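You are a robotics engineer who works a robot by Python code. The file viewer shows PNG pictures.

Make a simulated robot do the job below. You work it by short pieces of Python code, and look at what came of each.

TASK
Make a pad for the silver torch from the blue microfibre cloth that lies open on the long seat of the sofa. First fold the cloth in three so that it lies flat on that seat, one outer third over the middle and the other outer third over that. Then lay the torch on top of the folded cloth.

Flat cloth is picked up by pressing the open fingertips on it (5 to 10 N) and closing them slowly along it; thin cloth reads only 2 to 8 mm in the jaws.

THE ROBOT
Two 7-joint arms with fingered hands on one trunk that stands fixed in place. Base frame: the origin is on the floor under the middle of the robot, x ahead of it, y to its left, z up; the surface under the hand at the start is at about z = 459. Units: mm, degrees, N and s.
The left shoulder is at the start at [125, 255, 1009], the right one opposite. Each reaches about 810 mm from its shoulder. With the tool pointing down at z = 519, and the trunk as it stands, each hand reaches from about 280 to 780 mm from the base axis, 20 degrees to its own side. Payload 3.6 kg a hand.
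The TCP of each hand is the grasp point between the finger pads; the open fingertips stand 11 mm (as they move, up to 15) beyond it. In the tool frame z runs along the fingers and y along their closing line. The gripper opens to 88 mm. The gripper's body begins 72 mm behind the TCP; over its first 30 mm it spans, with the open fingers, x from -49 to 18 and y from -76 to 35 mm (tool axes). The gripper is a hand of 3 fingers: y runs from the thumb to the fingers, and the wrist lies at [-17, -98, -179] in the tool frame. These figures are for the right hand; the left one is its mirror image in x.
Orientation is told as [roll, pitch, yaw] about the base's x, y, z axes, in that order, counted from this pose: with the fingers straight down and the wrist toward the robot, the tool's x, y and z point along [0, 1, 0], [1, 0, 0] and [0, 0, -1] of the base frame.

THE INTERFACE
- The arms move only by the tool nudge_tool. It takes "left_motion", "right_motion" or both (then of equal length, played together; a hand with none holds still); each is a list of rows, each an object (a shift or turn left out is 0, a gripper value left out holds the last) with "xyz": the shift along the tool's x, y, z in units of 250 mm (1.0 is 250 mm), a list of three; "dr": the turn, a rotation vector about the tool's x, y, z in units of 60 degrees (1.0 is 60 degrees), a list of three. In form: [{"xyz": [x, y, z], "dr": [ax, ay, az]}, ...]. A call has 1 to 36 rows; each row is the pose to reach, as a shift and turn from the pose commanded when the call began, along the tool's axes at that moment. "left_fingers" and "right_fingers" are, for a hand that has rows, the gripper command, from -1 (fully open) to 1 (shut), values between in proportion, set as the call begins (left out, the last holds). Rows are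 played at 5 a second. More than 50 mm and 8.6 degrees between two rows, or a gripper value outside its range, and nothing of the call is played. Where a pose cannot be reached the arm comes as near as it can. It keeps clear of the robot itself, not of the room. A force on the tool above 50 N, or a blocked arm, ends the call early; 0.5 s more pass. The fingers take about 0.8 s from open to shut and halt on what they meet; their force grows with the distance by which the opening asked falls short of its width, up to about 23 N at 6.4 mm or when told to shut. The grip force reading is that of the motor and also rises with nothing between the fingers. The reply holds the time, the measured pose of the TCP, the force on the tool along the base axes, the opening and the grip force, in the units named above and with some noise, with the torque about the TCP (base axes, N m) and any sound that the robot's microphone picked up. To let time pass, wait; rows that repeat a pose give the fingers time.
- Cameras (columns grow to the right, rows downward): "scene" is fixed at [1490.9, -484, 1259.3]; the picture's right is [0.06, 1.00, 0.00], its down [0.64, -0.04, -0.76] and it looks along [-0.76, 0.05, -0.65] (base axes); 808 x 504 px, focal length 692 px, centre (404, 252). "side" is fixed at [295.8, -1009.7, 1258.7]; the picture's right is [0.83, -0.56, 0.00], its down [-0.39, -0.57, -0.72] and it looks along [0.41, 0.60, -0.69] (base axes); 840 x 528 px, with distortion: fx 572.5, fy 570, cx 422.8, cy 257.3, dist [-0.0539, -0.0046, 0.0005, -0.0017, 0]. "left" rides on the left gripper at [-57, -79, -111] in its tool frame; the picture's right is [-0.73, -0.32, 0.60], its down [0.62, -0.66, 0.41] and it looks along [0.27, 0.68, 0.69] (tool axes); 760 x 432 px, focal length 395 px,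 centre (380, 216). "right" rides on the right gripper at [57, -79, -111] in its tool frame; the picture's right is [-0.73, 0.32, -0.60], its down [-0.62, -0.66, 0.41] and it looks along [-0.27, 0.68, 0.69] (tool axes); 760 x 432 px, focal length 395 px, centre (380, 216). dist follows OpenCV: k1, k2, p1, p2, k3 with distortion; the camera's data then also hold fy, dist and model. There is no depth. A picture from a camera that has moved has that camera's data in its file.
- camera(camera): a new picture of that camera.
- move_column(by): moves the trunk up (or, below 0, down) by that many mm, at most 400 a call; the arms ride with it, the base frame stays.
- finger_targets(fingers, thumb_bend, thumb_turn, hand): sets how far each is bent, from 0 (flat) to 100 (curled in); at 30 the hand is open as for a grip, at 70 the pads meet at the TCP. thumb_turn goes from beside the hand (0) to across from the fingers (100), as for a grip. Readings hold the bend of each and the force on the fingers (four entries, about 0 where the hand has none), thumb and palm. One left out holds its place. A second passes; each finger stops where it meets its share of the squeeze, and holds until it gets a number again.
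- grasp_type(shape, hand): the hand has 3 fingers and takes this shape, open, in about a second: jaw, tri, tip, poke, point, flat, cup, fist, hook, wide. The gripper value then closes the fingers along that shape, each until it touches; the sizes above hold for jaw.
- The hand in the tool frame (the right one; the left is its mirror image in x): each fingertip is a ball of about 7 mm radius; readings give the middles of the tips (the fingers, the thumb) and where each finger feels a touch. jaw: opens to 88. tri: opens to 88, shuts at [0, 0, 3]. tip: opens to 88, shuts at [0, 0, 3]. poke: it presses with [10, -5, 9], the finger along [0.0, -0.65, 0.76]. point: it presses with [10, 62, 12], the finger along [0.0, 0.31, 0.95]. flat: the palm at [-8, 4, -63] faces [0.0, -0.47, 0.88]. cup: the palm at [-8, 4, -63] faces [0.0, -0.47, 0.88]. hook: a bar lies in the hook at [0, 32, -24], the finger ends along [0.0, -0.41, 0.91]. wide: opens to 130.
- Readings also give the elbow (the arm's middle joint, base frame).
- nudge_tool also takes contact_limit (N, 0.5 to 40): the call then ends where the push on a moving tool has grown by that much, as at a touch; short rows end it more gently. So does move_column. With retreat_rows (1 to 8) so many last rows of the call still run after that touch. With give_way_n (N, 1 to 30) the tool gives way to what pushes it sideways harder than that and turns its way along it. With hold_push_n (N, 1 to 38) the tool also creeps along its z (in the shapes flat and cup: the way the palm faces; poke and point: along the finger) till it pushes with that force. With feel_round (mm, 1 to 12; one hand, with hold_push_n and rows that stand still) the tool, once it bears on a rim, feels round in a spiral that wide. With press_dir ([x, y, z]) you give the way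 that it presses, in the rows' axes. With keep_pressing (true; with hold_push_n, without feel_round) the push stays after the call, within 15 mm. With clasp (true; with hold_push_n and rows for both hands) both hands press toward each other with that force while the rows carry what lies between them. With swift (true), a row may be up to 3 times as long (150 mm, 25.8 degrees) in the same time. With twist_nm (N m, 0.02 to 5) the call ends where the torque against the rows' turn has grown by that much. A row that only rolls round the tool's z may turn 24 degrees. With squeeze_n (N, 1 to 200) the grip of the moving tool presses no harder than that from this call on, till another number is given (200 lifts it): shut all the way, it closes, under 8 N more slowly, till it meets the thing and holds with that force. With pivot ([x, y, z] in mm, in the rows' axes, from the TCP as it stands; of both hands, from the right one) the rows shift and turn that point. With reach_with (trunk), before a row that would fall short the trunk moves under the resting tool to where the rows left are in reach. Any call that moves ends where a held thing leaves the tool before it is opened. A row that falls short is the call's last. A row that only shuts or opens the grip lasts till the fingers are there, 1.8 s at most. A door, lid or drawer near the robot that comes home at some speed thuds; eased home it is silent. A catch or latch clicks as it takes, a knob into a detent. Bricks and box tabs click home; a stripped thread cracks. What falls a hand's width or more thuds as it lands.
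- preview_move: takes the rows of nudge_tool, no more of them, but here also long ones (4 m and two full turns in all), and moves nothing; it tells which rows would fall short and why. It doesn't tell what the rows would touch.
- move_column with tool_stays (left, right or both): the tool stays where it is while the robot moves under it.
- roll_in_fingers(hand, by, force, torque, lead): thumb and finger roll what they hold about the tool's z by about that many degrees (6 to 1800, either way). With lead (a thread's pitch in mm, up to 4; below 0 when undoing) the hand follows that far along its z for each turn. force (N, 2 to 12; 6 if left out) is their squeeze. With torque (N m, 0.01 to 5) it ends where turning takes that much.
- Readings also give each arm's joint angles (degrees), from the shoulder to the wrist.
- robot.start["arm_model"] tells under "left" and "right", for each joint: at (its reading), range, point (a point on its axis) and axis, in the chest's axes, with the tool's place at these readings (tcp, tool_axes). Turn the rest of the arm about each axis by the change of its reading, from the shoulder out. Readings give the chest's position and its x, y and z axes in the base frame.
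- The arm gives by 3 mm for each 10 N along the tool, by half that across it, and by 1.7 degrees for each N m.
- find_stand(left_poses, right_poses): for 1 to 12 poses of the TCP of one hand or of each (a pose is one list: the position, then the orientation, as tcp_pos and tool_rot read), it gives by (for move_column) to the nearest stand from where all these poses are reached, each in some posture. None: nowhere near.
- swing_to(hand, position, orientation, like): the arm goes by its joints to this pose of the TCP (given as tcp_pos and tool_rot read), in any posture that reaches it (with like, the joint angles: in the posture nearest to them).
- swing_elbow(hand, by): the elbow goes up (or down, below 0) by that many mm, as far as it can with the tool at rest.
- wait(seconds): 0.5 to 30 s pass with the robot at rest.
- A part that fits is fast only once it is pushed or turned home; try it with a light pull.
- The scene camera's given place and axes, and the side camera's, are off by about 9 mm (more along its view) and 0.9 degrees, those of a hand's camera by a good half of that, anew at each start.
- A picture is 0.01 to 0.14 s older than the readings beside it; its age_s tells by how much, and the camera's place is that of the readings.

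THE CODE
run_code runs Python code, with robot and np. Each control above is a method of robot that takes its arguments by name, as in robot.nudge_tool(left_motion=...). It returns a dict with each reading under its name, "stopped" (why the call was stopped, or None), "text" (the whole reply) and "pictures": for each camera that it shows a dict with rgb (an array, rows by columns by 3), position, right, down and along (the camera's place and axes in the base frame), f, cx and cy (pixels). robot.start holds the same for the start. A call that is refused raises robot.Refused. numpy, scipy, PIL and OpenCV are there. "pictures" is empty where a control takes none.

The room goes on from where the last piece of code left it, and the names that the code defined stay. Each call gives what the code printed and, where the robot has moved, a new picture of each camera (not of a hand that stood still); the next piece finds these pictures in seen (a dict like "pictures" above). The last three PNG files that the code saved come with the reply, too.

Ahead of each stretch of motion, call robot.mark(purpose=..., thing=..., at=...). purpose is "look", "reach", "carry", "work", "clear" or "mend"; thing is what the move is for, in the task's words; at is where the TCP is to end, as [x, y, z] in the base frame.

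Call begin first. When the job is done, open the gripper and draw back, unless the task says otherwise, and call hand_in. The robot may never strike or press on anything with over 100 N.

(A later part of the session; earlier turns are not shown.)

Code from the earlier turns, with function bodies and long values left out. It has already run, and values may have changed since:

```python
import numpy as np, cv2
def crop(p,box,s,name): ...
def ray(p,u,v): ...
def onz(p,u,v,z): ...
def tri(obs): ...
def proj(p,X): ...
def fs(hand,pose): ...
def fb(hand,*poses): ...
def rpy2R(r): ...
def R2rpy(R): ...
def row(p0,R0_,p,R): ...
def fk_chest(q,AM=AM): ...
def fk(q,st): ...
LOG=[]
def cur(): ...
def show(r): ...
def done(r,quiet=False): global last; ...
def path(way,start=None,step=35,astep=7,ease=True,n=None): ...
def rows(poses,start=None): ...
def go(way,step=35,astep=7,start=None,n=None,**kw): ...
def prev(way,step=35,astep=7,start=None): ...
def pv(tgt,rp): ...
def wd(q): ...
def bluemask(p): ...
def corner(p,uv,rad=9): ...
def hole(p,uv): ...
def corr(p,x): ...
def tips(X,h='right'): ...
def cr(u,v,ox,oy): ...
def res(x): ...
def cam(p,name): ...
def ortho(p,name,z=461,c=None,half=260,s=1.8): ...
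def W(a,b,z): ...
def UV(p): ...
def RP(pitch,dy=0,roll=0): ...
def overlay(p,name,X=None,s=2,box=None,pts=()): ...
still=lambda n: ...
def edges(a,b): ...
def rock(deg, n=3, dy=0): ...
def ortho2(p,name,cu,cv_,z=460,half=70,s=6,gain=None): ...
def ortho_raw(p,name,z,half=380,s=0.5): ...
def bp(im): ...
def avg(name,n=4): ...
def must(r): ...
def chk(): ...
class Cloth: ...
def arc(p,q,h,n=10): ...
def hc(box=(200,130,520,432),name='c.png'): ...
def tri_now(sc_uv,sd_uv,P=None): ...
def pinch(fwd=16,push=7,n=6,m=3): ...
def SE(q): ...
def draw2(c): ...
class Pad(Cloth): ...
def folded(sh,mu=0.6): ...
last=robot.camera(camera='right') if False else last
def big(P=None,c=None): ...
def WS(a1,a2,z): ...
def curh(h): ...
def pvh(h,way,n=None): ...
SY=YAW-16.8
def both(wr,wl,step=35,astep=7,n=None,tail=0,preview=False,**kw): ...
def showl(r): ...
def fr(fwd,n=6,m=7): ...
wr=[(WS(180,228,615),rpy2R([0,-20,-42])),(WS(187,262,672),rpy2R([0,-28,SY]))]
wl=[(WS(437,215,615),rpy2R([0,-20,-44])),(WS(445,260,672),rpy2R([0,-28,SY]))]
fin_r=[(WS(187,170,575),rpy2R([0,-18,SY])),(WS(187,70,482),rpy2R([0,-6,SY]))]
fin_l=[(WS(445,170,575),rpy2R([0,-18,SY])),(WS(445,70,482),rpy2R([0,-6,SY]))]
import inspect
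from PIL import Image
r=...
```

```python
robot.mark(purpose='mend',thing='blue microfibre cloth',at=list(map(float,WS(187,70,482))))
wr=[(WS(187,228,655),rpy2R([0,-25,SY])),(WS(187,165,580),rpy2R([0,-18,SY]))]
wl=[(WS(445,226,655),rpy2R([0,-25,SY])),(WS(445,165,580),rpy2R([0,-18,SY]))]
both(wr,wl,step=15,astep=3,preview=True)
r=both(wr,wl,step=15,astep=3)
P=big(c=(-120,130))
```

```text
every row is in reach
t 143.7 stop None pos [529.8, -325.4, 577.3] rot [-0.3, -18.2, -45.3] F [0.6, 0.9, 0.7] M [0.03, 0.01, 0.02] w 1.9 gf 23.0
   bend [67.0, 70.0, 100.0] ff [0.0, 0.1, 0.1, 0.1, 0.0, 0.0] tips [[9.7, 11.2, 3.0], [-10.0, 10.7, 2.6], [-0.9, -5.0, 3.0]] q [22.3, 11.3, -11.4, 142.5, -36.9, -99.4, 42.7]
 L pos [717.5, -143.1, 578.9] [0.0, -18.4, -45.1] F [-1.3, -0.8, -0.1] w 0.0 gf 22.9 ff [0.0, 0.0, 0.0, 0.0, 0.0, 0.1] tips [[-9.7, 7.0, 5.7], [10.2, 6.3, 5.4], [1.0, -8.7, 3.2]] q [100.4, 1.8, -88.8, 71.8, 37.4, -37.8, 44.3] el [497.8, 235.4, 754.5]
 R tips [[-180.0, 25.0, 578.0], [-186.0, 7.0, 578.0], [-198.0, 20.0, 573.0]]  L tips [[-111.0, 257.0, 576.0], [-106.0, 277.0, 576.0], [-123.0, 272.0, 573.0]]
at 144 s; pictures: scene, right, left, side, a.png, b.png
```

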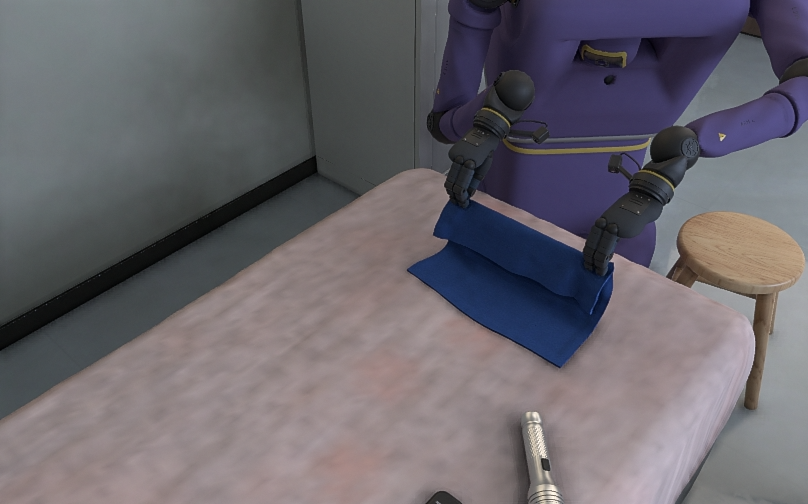

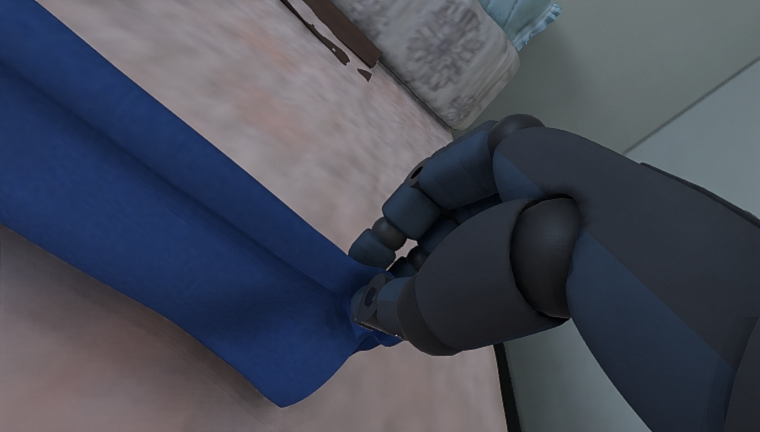

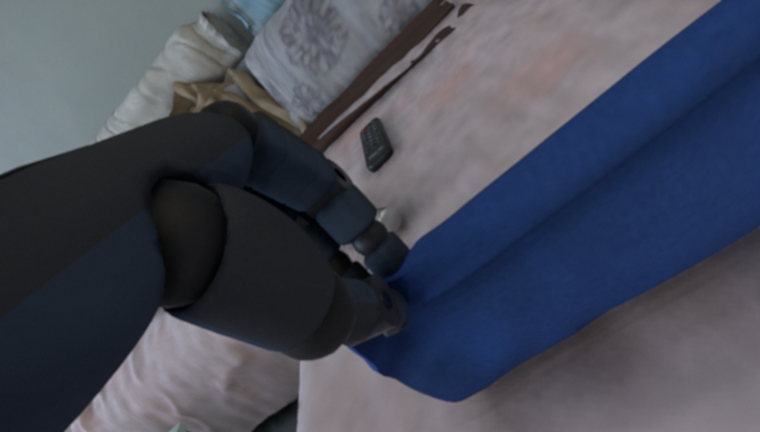

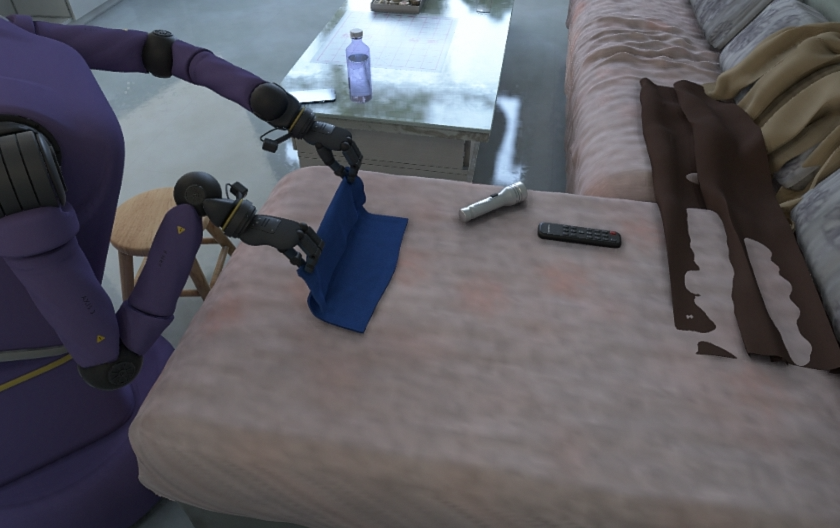

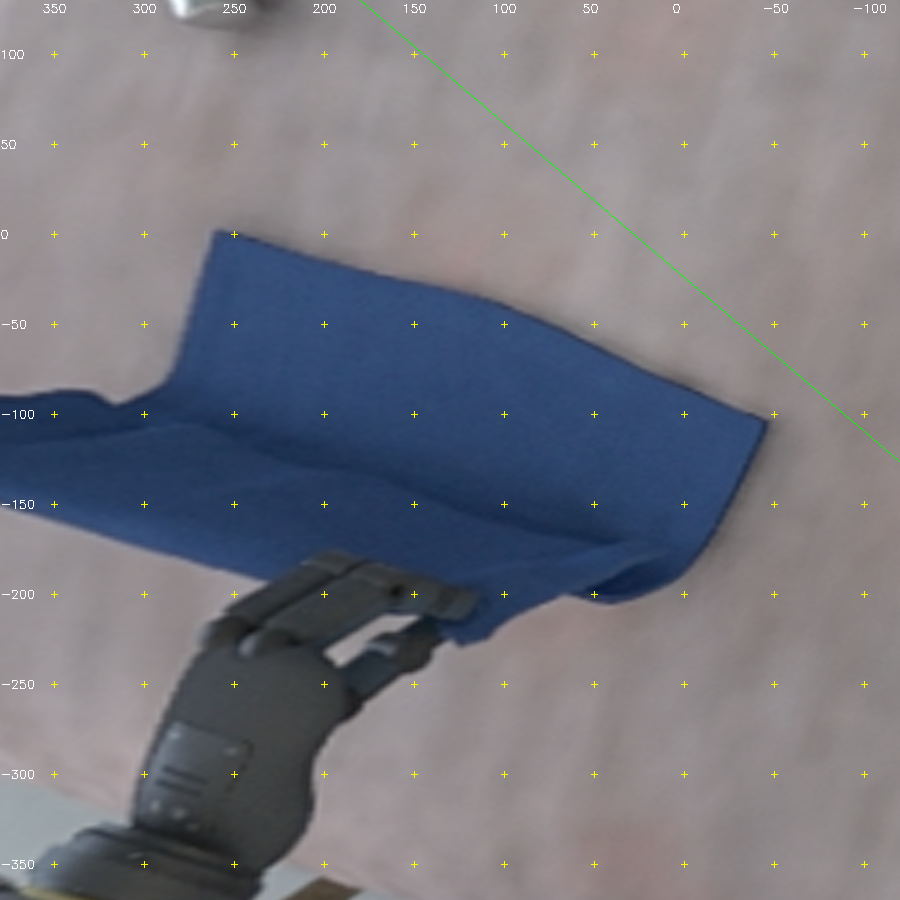

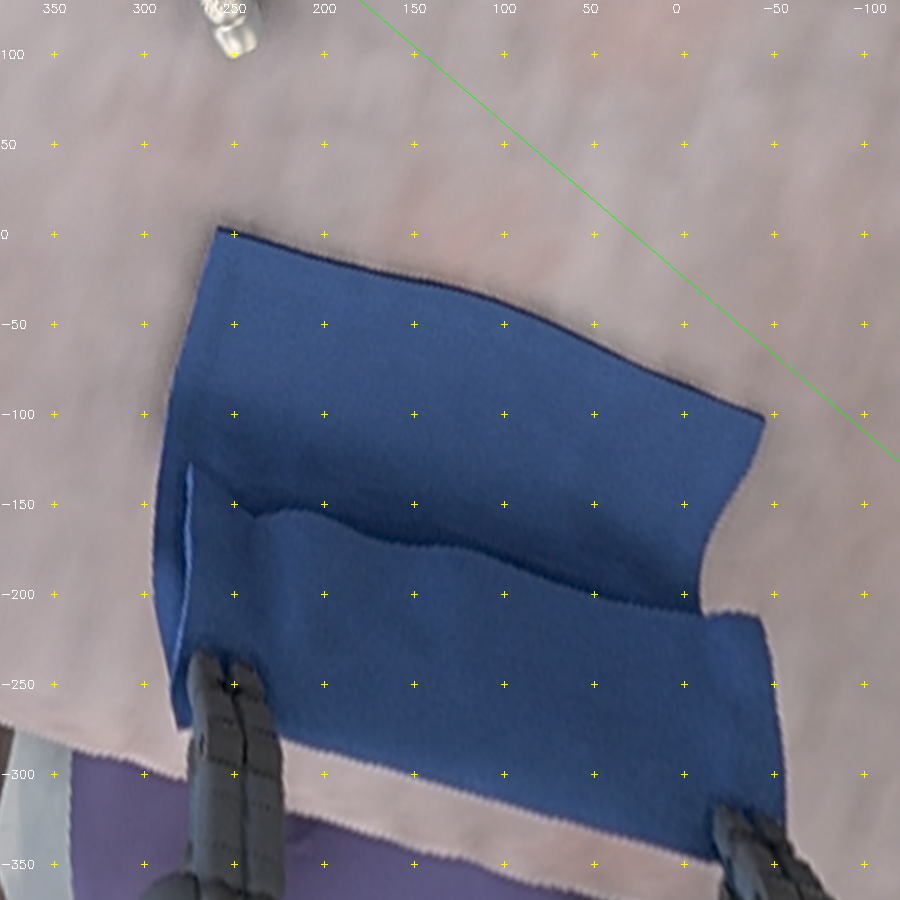

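```python
for q in [(2,260),(-35,110),(-103,-46)]: print(SE(q))
print(SE(UV(np.array(last['right_tcp_pos']))),SE(UV(np.array(last['left_tcp_pos']))))
def zoom(name,box,s=4,fn=None,P=None):
    p=(P or {}).get(name) or robot.camera(camera=name)['pictures'][name]
    im=(255*(p['rgb']/255.)**0.7).astype(np.uint8)
    Image.fromarray(im).crop(box).resize(((box[2]-box[0])*s,(box[3]-box[1])*s),Image.LANCZOS).save(fn or name+'_z.png');return p
zoom('scene',(390,170,640,380),5);zoom('side',(270,150,430,350),5)
```

```text
[471.8 282.7]
[317.6 290.6]
[148.6 270.6]
[184.9 164.6] [446.5 167.1]
at 147 s; pictures: scene_z.png, side_z.png
```

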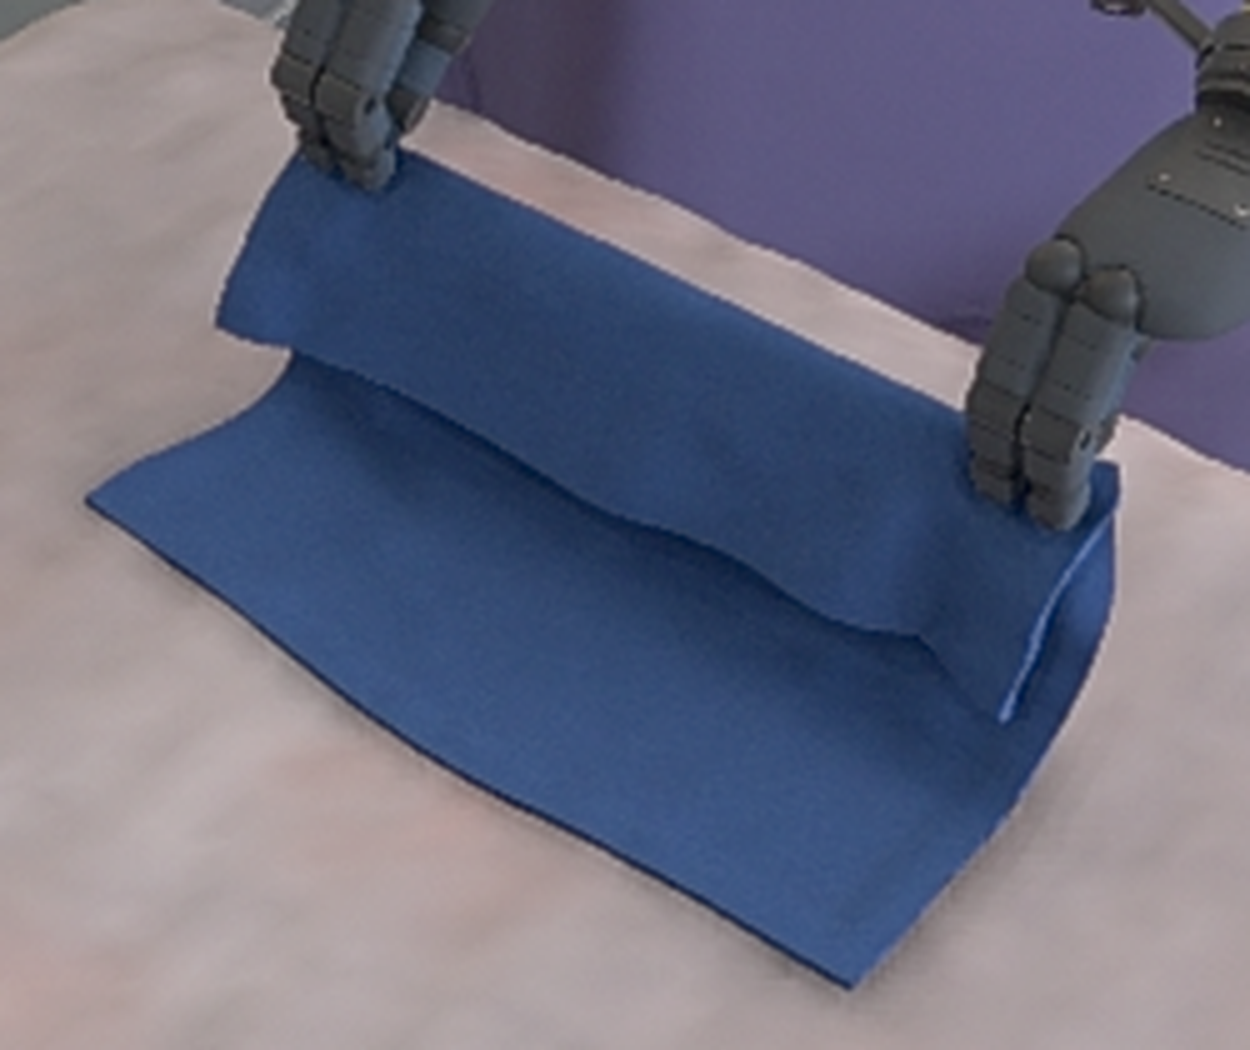

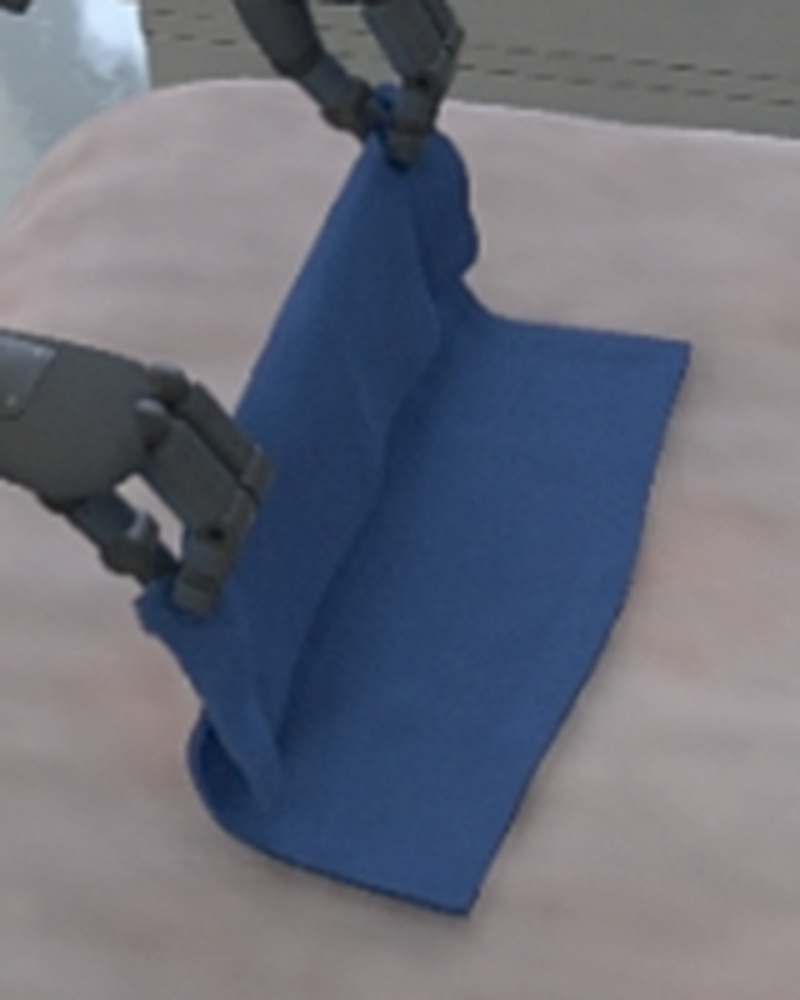

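```python
wr=[(WS(186,112,535),rpy2R([0,-12,SY])),(WS(186,70,482),rpy2R([0,-5,SY]))]
wl=[(WS(447,114,535),rpy2R([0,-12,SY])),(WS(447,74,482),rpy2R([0,-5,SY]))]
both(wr,wl,step=13,astep=3,preview=True)
r=both(wr,wl,step=13,astep=3)
P=big(c=(-120,130))
```

```text
every row is in reach
t 149.8 stop None pos [465.8, -257.6, 482.1] rot [0.2, -5.3, -45.5] F [1.0, 0.3, 0.4] M [-0.02, -0.04, 0.0] w 2.0 gf 23.0
   bend [68.0, 70.0, 100.0] ff [0.0, 0.0, 0.0, 0.0, 0.1, 0.1] tips [[10.0, 10.9, 1.8], [-10.0, 10.7, 1.5], [-0.9, -5.0, 3.0]] q [9.3, 9.8, -21.5, 138.3, -37.7, -97.2, 57.7]
 L pos [651.9, -74.6, 481.0] [0.0, -5.0, -45.3] F [-0.3, -1.5, 0.5] w 0.0 gf 22.8 ff [0.1, 0.0, 0.0, 0.0, 0.1, 0.0] tips [[-9.7, 7.0, 5.7], [10.2, 6.3, 5.4], [1.0, -8.7, 3.2]] q [94.0, 10.5, -94.1, 82.9, 38.4, -44.8, 44.2] el [482.0, 281.7, 721.1]
 R tips [[-269.0, 55.0, 481.0], [-275.0, 36.0, 482.0], [-287.0, 49.0, 479.0]]  L tips [[-202.0, 287.0, 476.0], [-197.0, 306.0, 476.0], [-214.0, 301.0, 477.0]]
at 150 s; pictures: scene, right, left, side, a.png, b.png
```

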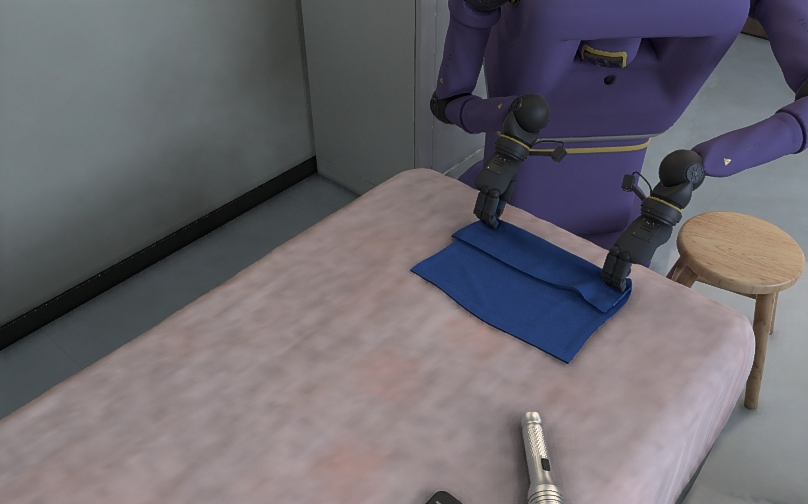

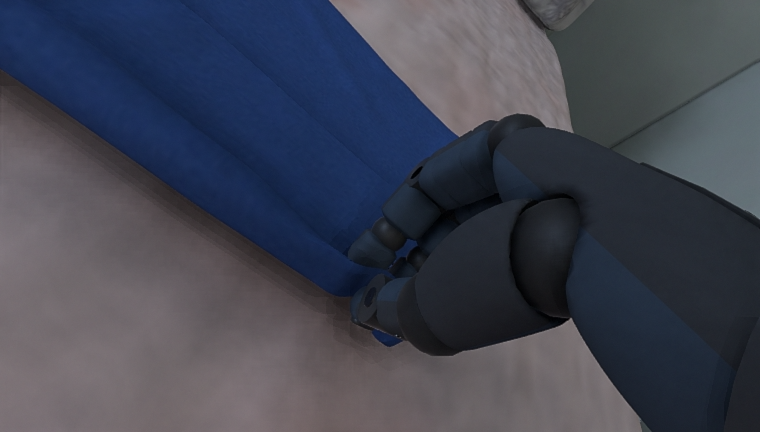

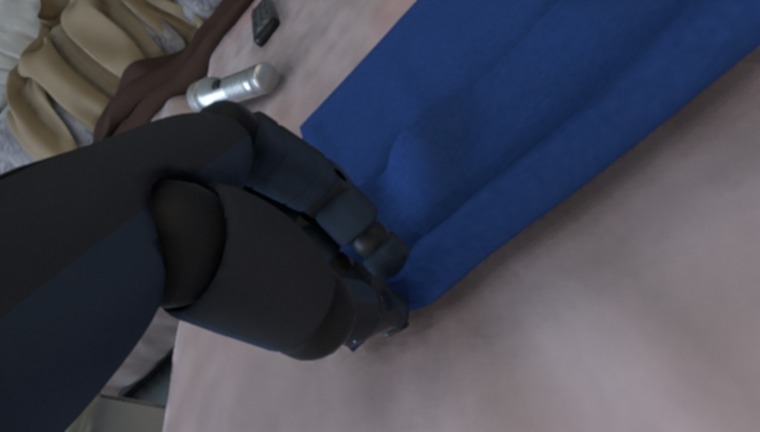

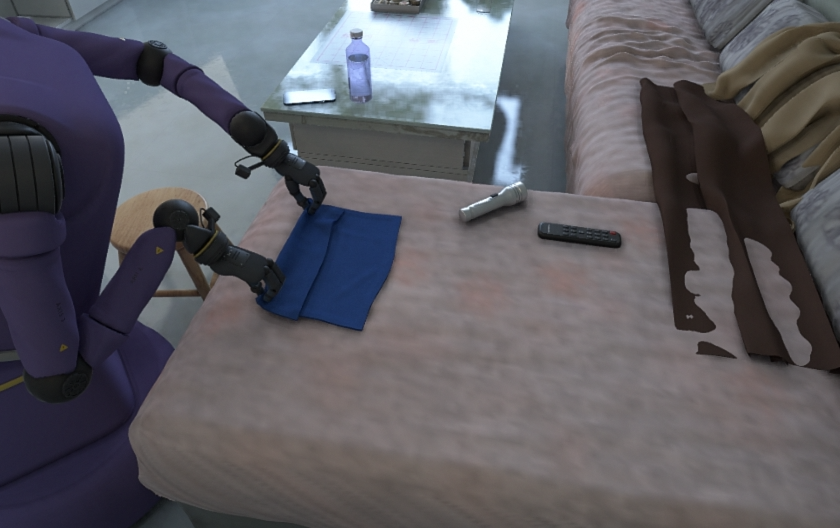

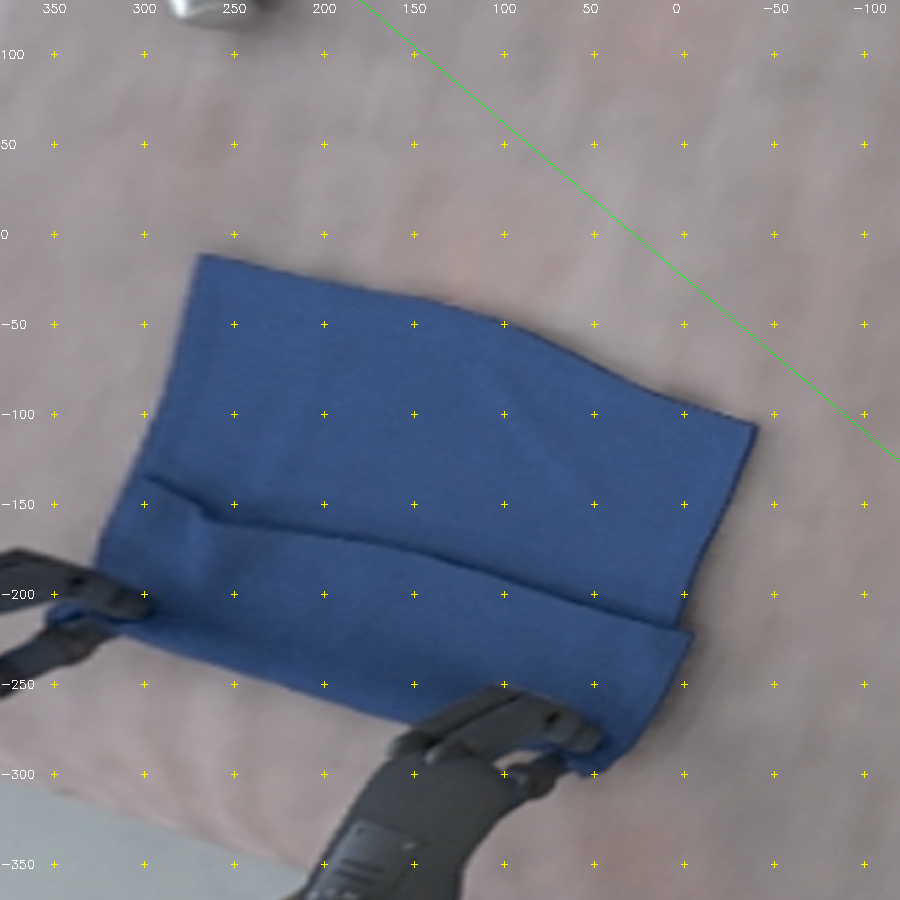

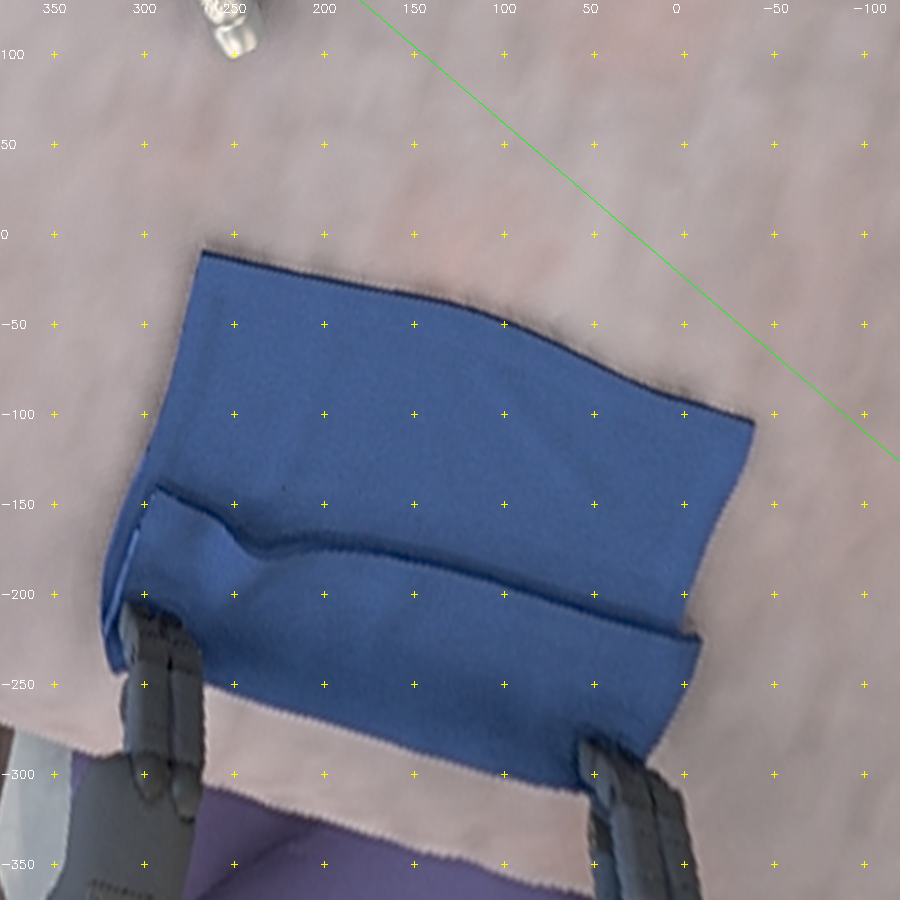

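```python
zoom('scene',(400,190,650,380),5);zoom('side',(240,180,420,345),5)
for i,r in enumerate(LOG):
    print(i,r['time'],np.round(UV(np.array(r['right_tcp_pos']))),r['right_tool_rot'],r['right_gripper_width'],list(r['pictures'].keys()) if 'pictures' in r else None,r['stopped'])
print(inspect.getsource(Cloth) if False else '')
```

```text
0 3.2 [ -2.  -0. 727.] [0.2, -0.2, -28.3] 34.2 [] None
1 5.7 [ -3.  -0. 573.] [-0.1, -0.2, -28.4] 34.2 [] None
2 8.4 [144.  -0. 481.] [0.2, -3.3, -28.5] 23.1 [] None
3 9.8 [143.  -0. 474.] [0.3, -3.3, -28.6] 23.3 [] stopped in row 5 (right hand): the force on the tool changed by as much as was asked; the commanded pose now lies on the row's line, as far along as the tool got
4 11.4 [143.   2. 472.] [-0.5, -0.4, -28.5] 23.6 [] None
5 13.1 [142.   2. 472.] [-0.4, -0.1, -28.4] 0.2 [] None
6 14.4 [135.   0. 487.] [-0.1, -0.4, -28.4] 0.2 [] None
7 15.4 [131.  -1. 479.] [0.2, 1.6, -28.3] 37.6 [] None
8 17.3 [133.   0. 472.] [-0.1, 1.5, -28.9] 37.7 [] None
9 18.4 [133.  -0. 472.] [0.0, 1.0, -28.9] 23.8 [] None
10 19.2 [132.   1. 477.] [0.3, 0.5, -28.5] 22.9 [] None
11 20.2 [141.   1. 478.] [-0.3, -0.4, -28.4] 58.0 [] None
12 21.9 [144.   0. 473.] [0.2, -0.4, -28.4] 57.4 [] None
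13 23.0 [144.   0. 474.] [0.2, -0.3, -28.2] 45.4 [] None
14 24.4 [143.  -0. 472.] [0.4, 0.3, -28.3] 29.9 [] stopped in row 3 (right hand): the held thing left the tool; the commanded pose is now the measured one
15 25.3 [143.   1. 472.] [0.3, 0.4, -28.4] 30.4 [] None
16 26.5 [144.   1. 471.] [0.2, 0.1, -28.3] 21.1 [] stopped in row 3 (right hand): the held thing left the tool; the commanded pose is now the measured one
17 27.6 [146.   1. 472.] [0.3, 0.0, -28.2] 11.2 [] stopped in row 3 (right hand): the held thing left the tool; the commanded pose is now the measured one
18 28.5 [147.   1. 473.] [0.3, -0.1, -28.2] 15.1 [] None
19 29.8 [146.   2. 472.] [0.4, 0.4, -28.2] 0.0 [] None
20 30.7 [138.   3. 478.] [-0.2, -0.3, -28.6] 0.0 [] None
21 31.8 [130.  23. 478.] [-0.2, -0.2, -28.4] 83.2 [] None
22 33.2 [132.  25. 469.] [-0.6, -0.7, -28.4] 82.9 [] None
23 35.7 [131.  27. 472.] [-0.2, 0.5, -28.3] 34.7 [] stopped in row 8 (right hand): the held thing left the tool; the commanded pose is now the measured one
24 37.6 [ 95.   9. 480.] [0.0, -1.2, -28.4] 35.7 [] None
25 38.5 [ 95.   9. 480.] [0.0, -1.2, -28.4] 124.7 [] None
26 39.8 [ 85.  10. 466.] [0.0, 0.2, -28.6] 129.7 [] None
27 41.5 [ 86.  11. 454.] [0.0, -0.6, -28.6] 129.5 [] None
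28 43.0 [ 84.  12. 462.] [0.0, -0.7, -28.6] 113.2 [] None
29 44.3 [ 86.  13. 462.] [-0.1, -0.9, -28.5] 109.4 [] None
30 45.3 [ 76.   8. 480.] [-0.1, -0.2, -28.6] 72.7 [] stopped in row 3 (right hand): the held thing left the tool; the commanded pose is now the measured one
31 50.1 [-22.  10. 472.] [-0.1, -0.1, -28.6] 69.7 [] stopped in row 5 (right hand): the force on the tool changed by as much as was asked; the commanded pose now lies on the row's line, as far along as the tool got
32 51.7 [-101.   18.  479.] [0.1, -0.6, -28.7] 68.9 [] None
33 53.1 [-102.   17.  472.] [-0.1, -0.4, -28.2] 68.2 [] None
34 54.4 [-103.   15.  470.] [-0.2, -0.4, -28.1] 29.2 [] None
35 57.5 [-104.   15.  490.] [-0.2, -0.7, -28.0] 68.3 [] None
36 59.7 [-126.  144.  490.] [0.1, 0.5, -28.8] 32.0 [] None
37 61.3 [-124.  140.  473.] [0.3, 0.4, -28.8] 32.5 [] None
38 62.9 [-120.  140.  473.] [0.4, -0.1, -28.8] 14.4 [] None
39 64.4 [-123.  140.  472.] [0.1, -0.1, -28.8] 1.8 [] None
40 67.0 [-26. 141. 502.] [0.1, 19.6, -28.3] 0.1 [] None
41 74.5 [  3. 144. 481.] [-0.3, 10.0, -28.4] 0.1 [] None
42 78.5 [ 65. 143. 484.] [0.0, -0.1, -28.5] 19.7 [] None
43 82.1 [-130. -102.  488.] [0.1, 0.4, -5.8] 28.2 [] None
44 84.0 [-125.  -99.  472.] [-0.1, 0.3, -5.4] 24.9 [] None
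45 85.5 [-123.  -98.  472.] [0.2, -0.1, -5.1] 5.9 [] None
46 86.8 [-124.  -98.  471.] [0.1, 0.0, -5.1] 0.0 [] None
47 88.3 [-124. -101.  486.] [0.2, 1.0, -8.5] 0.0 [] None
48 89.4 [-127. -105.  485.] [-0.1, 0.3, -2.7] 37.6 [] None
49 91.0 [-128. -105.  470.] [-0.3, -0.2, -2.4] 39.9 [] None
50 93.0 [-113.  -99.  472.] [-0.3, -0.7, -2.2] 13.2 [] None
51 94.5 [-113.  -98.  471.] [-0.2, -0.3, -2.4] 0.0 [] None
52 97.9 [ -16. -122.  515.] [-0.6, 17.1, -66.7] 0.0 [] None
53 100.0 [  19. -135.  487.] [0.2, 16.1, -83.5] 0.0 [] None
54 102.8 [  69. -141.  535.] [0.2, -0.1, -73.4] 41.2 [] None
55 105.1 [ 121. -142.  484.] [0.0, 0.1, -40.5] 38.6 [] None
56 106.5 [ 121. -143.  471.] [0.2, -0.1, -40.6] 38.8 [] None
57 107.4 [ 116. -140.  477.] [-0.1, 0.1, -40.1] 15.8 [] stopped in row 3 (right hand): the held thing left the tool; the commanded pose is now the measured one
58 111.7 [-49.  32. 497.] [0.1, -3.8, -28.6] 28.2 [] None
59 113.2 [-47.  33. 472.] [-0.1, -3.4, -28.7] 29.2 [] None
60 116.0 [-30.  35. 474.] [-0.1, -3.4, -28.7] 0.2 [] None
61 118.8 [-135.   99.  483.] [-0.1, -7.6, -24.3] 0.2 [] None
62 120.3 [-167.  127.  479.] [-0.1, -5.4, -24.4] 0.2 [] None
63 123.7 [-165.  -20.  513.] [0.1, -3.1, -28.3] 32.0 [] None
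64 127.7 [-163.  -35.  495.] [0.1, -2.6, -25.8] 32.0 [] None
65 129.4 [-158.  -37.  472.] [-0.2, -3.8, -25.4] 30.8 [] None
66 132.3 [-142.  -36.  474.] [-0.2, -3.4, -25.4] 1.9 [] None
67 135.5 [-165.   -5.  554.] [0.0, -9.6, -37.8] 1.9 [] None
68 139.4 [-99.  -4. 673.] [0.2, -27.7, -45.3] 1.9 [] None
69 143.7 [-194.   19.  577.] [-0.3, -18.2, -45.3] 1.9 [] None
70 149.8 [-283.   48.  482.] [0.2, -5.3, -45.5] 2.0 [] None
at 150 s; pictures: scene_z.png, side_z.png
```

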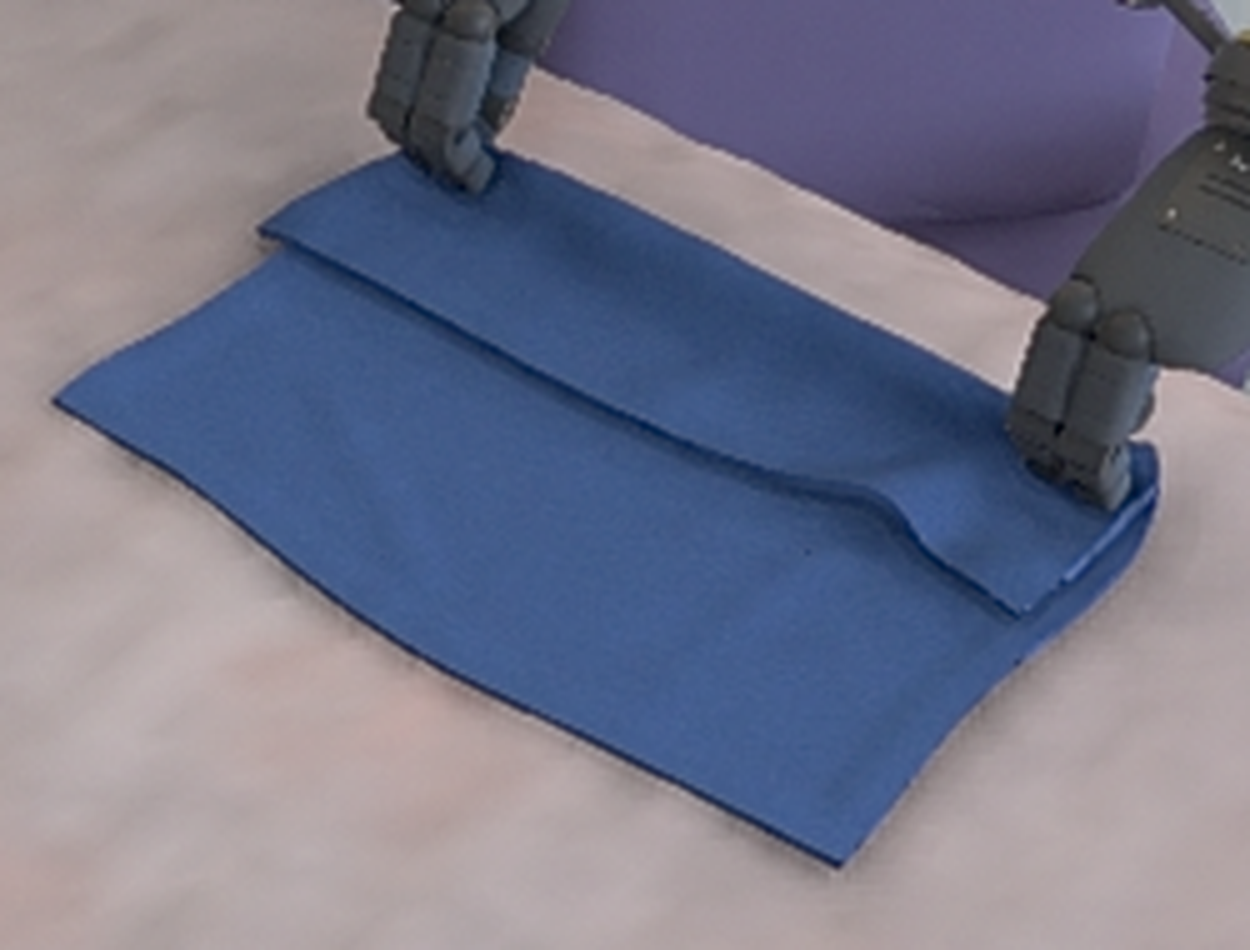

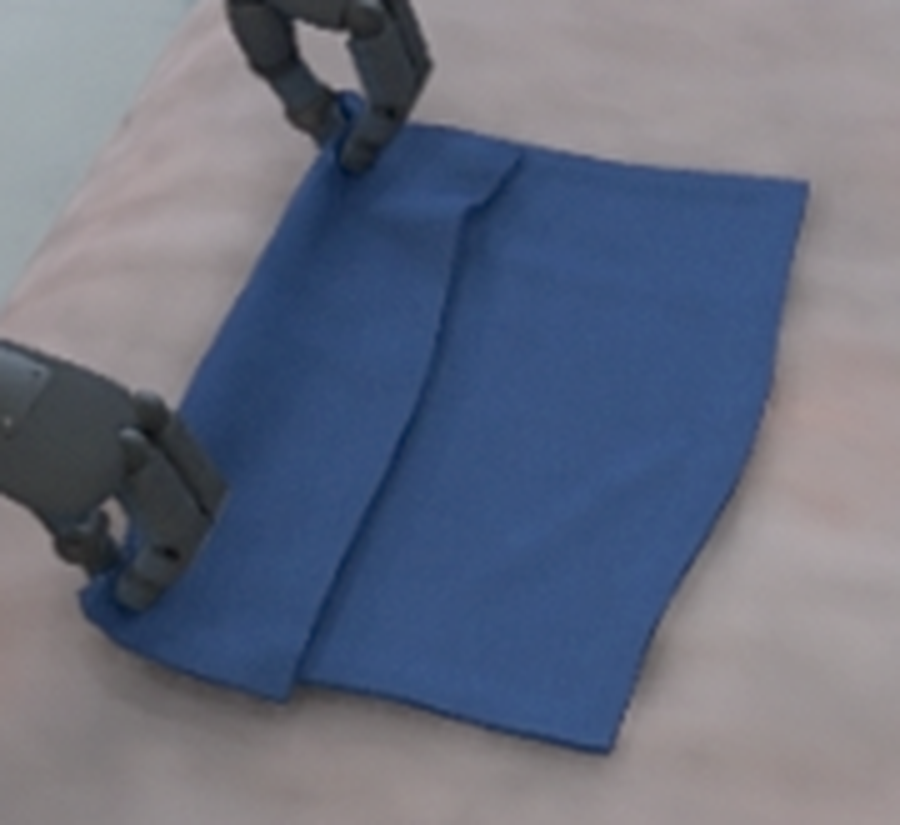

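```python
sr,sl=curh('right'),curh('left')
wr=[(WS(186,66,520),rpy2R([0,-5,SY])),(WS(240,90,590),rpy2R([0,-8,SY+10]))]
wl=[(WS(447,70,520),rpy2R([0,-5,SY])),(np.array([660,90,600.]),rpy2R([0,-5,-20]))]
n=10
pr=[sr]*3+path(wr,sr,n=n);pl_=[sl]*3+path(wl,sl,n=n)
print(robot.preview_move(right_motion=rows(pr,sr),left_motion=rows(pl_,sl))['text'][:300])
print(np.round([np.linalg.norm(pl_[i+1][0]-pl_[i][0]) for i in range(len(pl_)-1)]))
```

```text
right hand would fall short: row 7, 8, 9, 10, 11, 12 (row 7: joint 4 at its end (1 is at the shoulder); short by 6.0 mm and 1.0 degrees; another posture of the arm reaches the last pose; with reach_with the robot looks for a place from which the rows are in reach)
left fingertips at the last pose, a
[ 0.  0. 10. 22. 19. 20. 23. 27. 31. 36. 32. 15.]
at 150 s; pictures: scene, side
```

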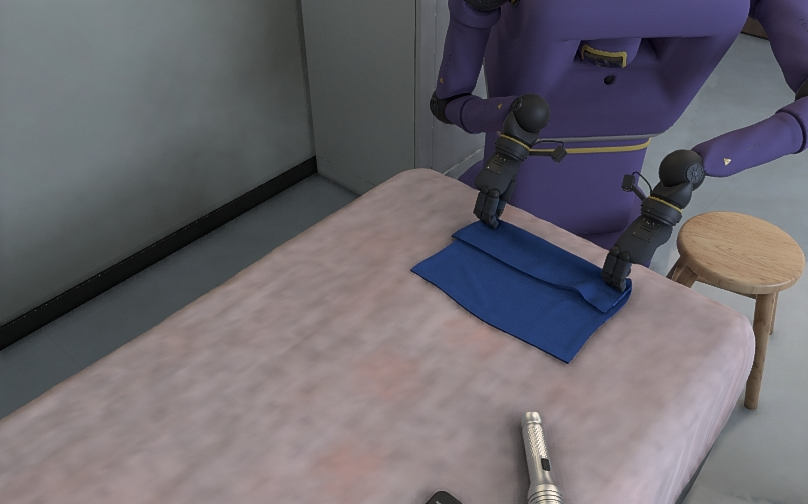

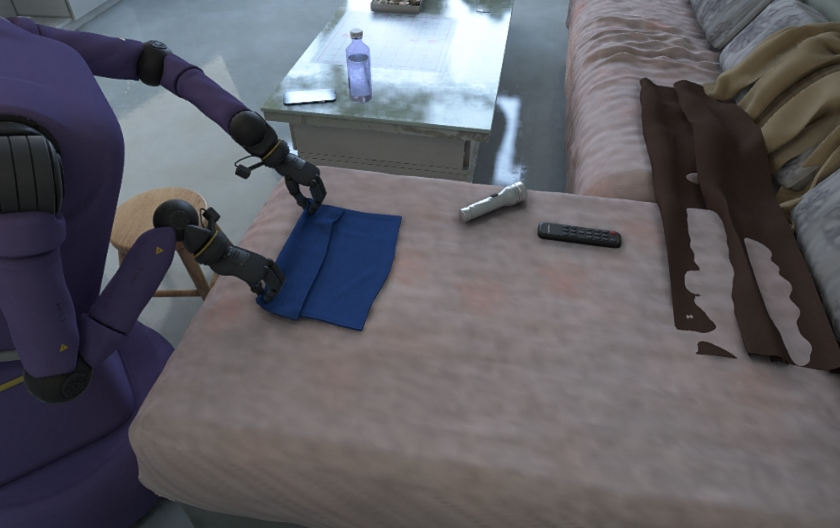

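```python
wr=[(WS(190,72,508),rpy2R([0,-5,SY])),(WS(290,130,560),rpy2R([0,-4,SY+12]))]
wl=[(WS(447,70,515),rpy2R([0,-5,SY])),(np.array([660,90,600.]),rpy2R([0,-5,-20]))]
n=11
pr=[sr]*3+path(wr,sr,n=n);pl_=[sl]*3+path(wl,sl,n=n)
t=robot.preview_move(right_motion=rows(pr,sr),left_motion=rows(pl_,sl))['text'];print(t[:200])
if t.startswith('every'):
    robot.mark(purpose='clear',thing='blue microfibre cloth',at=list(map(float,wr[-1][0])))
    r=done(robot.nudge_tool(right_motion=rows(pr,sr),left_motion=rows(pl_,sl),right_fingers=0.42,left_fingers=0.15));showl(r)
    P=big(c=(-120,130))
```

```text
every row is in reach
left fingertips at the last pose, as now bent (base frame): [[663.0, 77.0, 598.0], [670.0, 95.0, 598.0], [652.0, 92.0, 599.0]]
right fingertips at the last pose, as now bent (bas
t 154.7 stop None pos [580.5, -227.7, 558.9] rot [-0.3, -3.8, -33.5] F [0.6, -0.9, 0.2] M [0.02, 0.01, -0.02] w 38.4 gf 0.1
   bend [53.0, 53.0, 100.0] ff [0.0, 0.0, 0.0, 0.0, 0.0, 0.0] tips [[10.2, 25.6, 3.2], [-10.6, 25.7, 3.1], [0.1, -27.4, 1.0]] q [37.0, 4.4, -18.5, 129.7, -26.0, -108.0, 38.4]
 L pos [656.4, 88.4, 606.3] [0.5, -4.7, -20.3] F [0.7, -0.1, 1.1] w 36.5 gf 0.1 ff [0.1, 0.0, 0.0, 0.0, 0.0, 0.0] tips [[-10.3, 25.9, 3.1], [10.3, 26.2, 3.8], [0.6, -27.3, 3.1]] q [102.5, 36.1, -85.1, 113.8, 39.6, -69.7, 63.2] el [456.8, 419.5, 781.9]
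 R tips [[-169.0, 137.0, 557.0], [-171.0, 117.0, 558.0], [-223.0, 132.0, 556.0]]  L tips [[-253.0, 437.0, 605.0], [-255.0, 457.0, 605.0], [-307.0, 440.0, 601.0]]
at 155 s; pictures: scene, right, left, side, a.png, b.png
```

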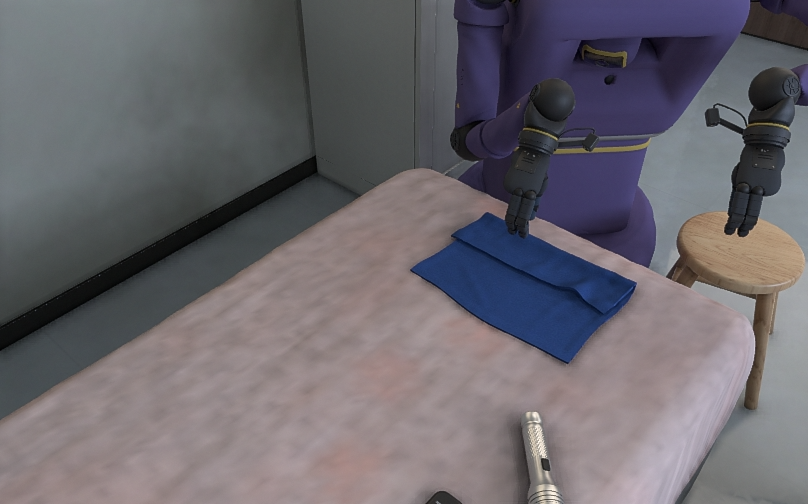

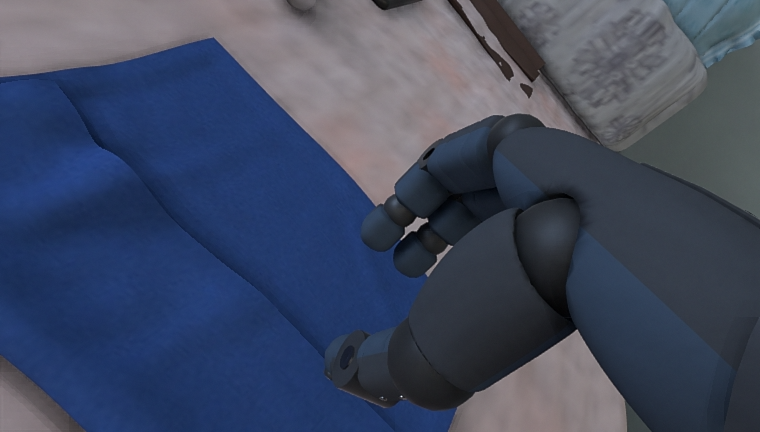

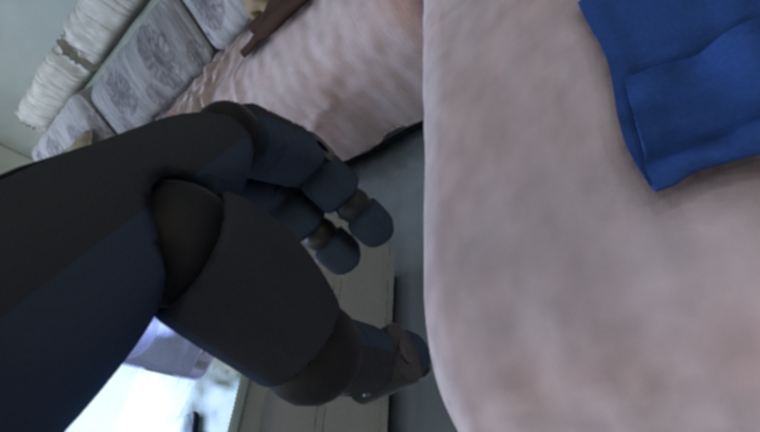

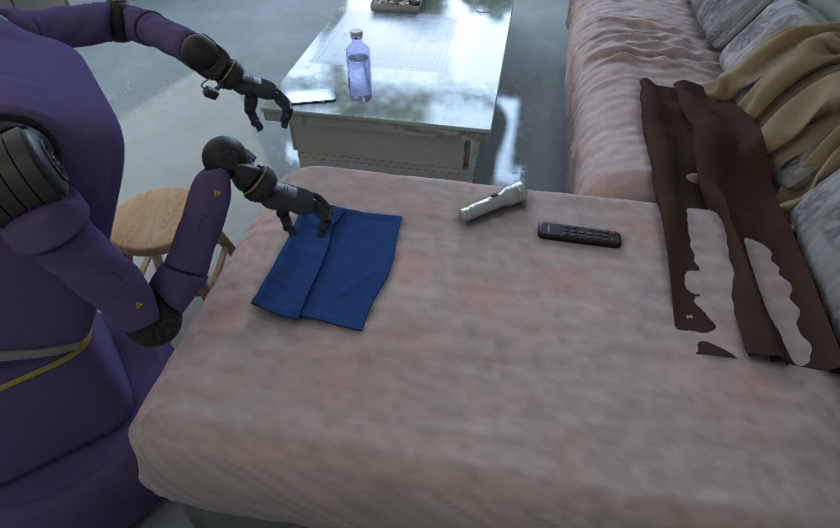

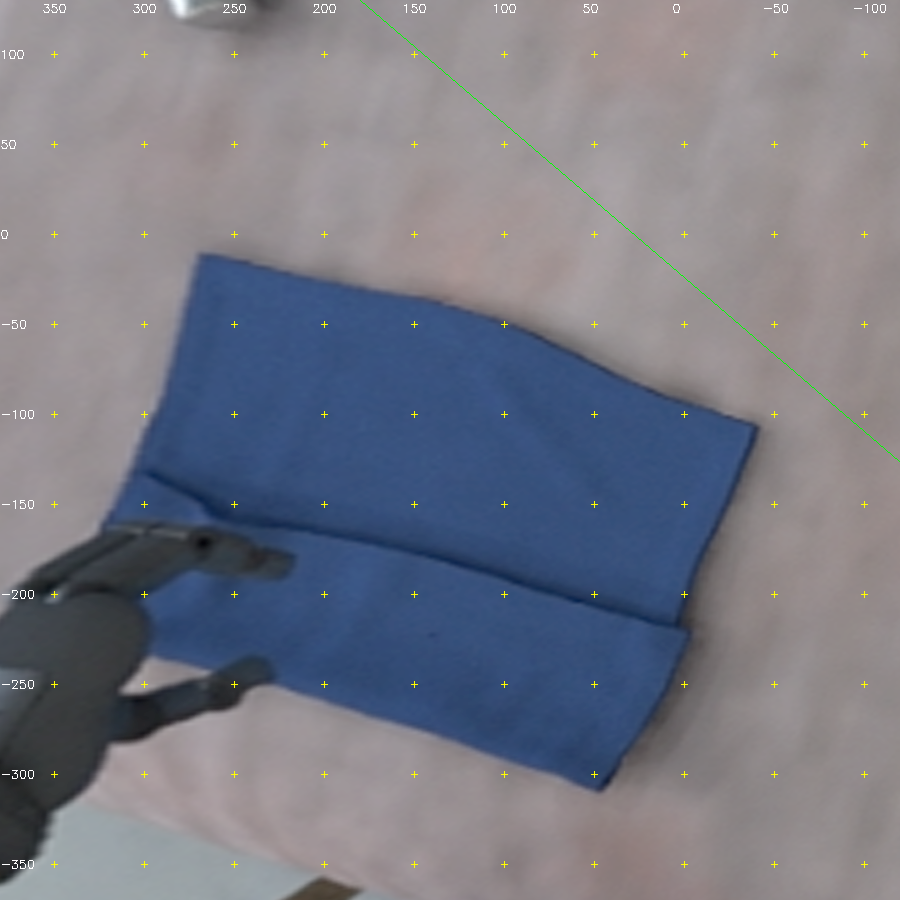

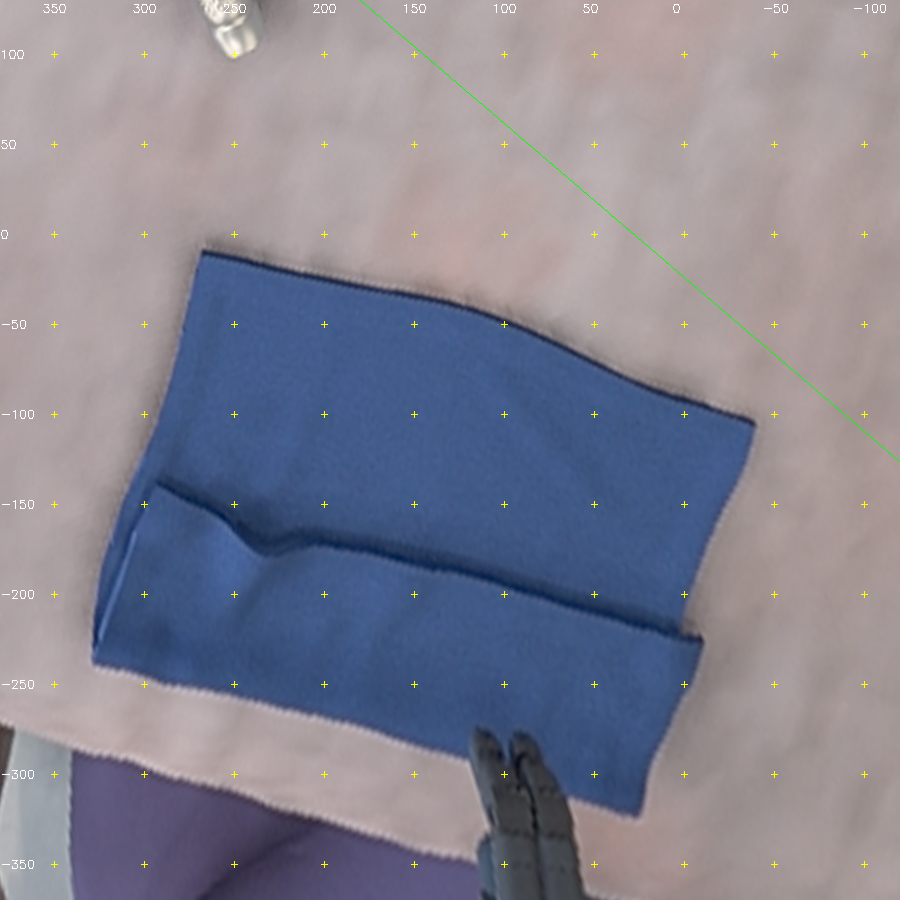

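```python
P={k:robot.camera(camera=k)['pictures'][k] for k in ['scene','side','left','right']}
zoom('scene',(400,190,650,380),5,P=P);zoom('side',(240,180,420,345),5,P=P);zoom('left',(540,0,760,210),4,P=P)
```

```text
at 155 s; pictures: scene_z.png, side_z.png, left_z.png
```

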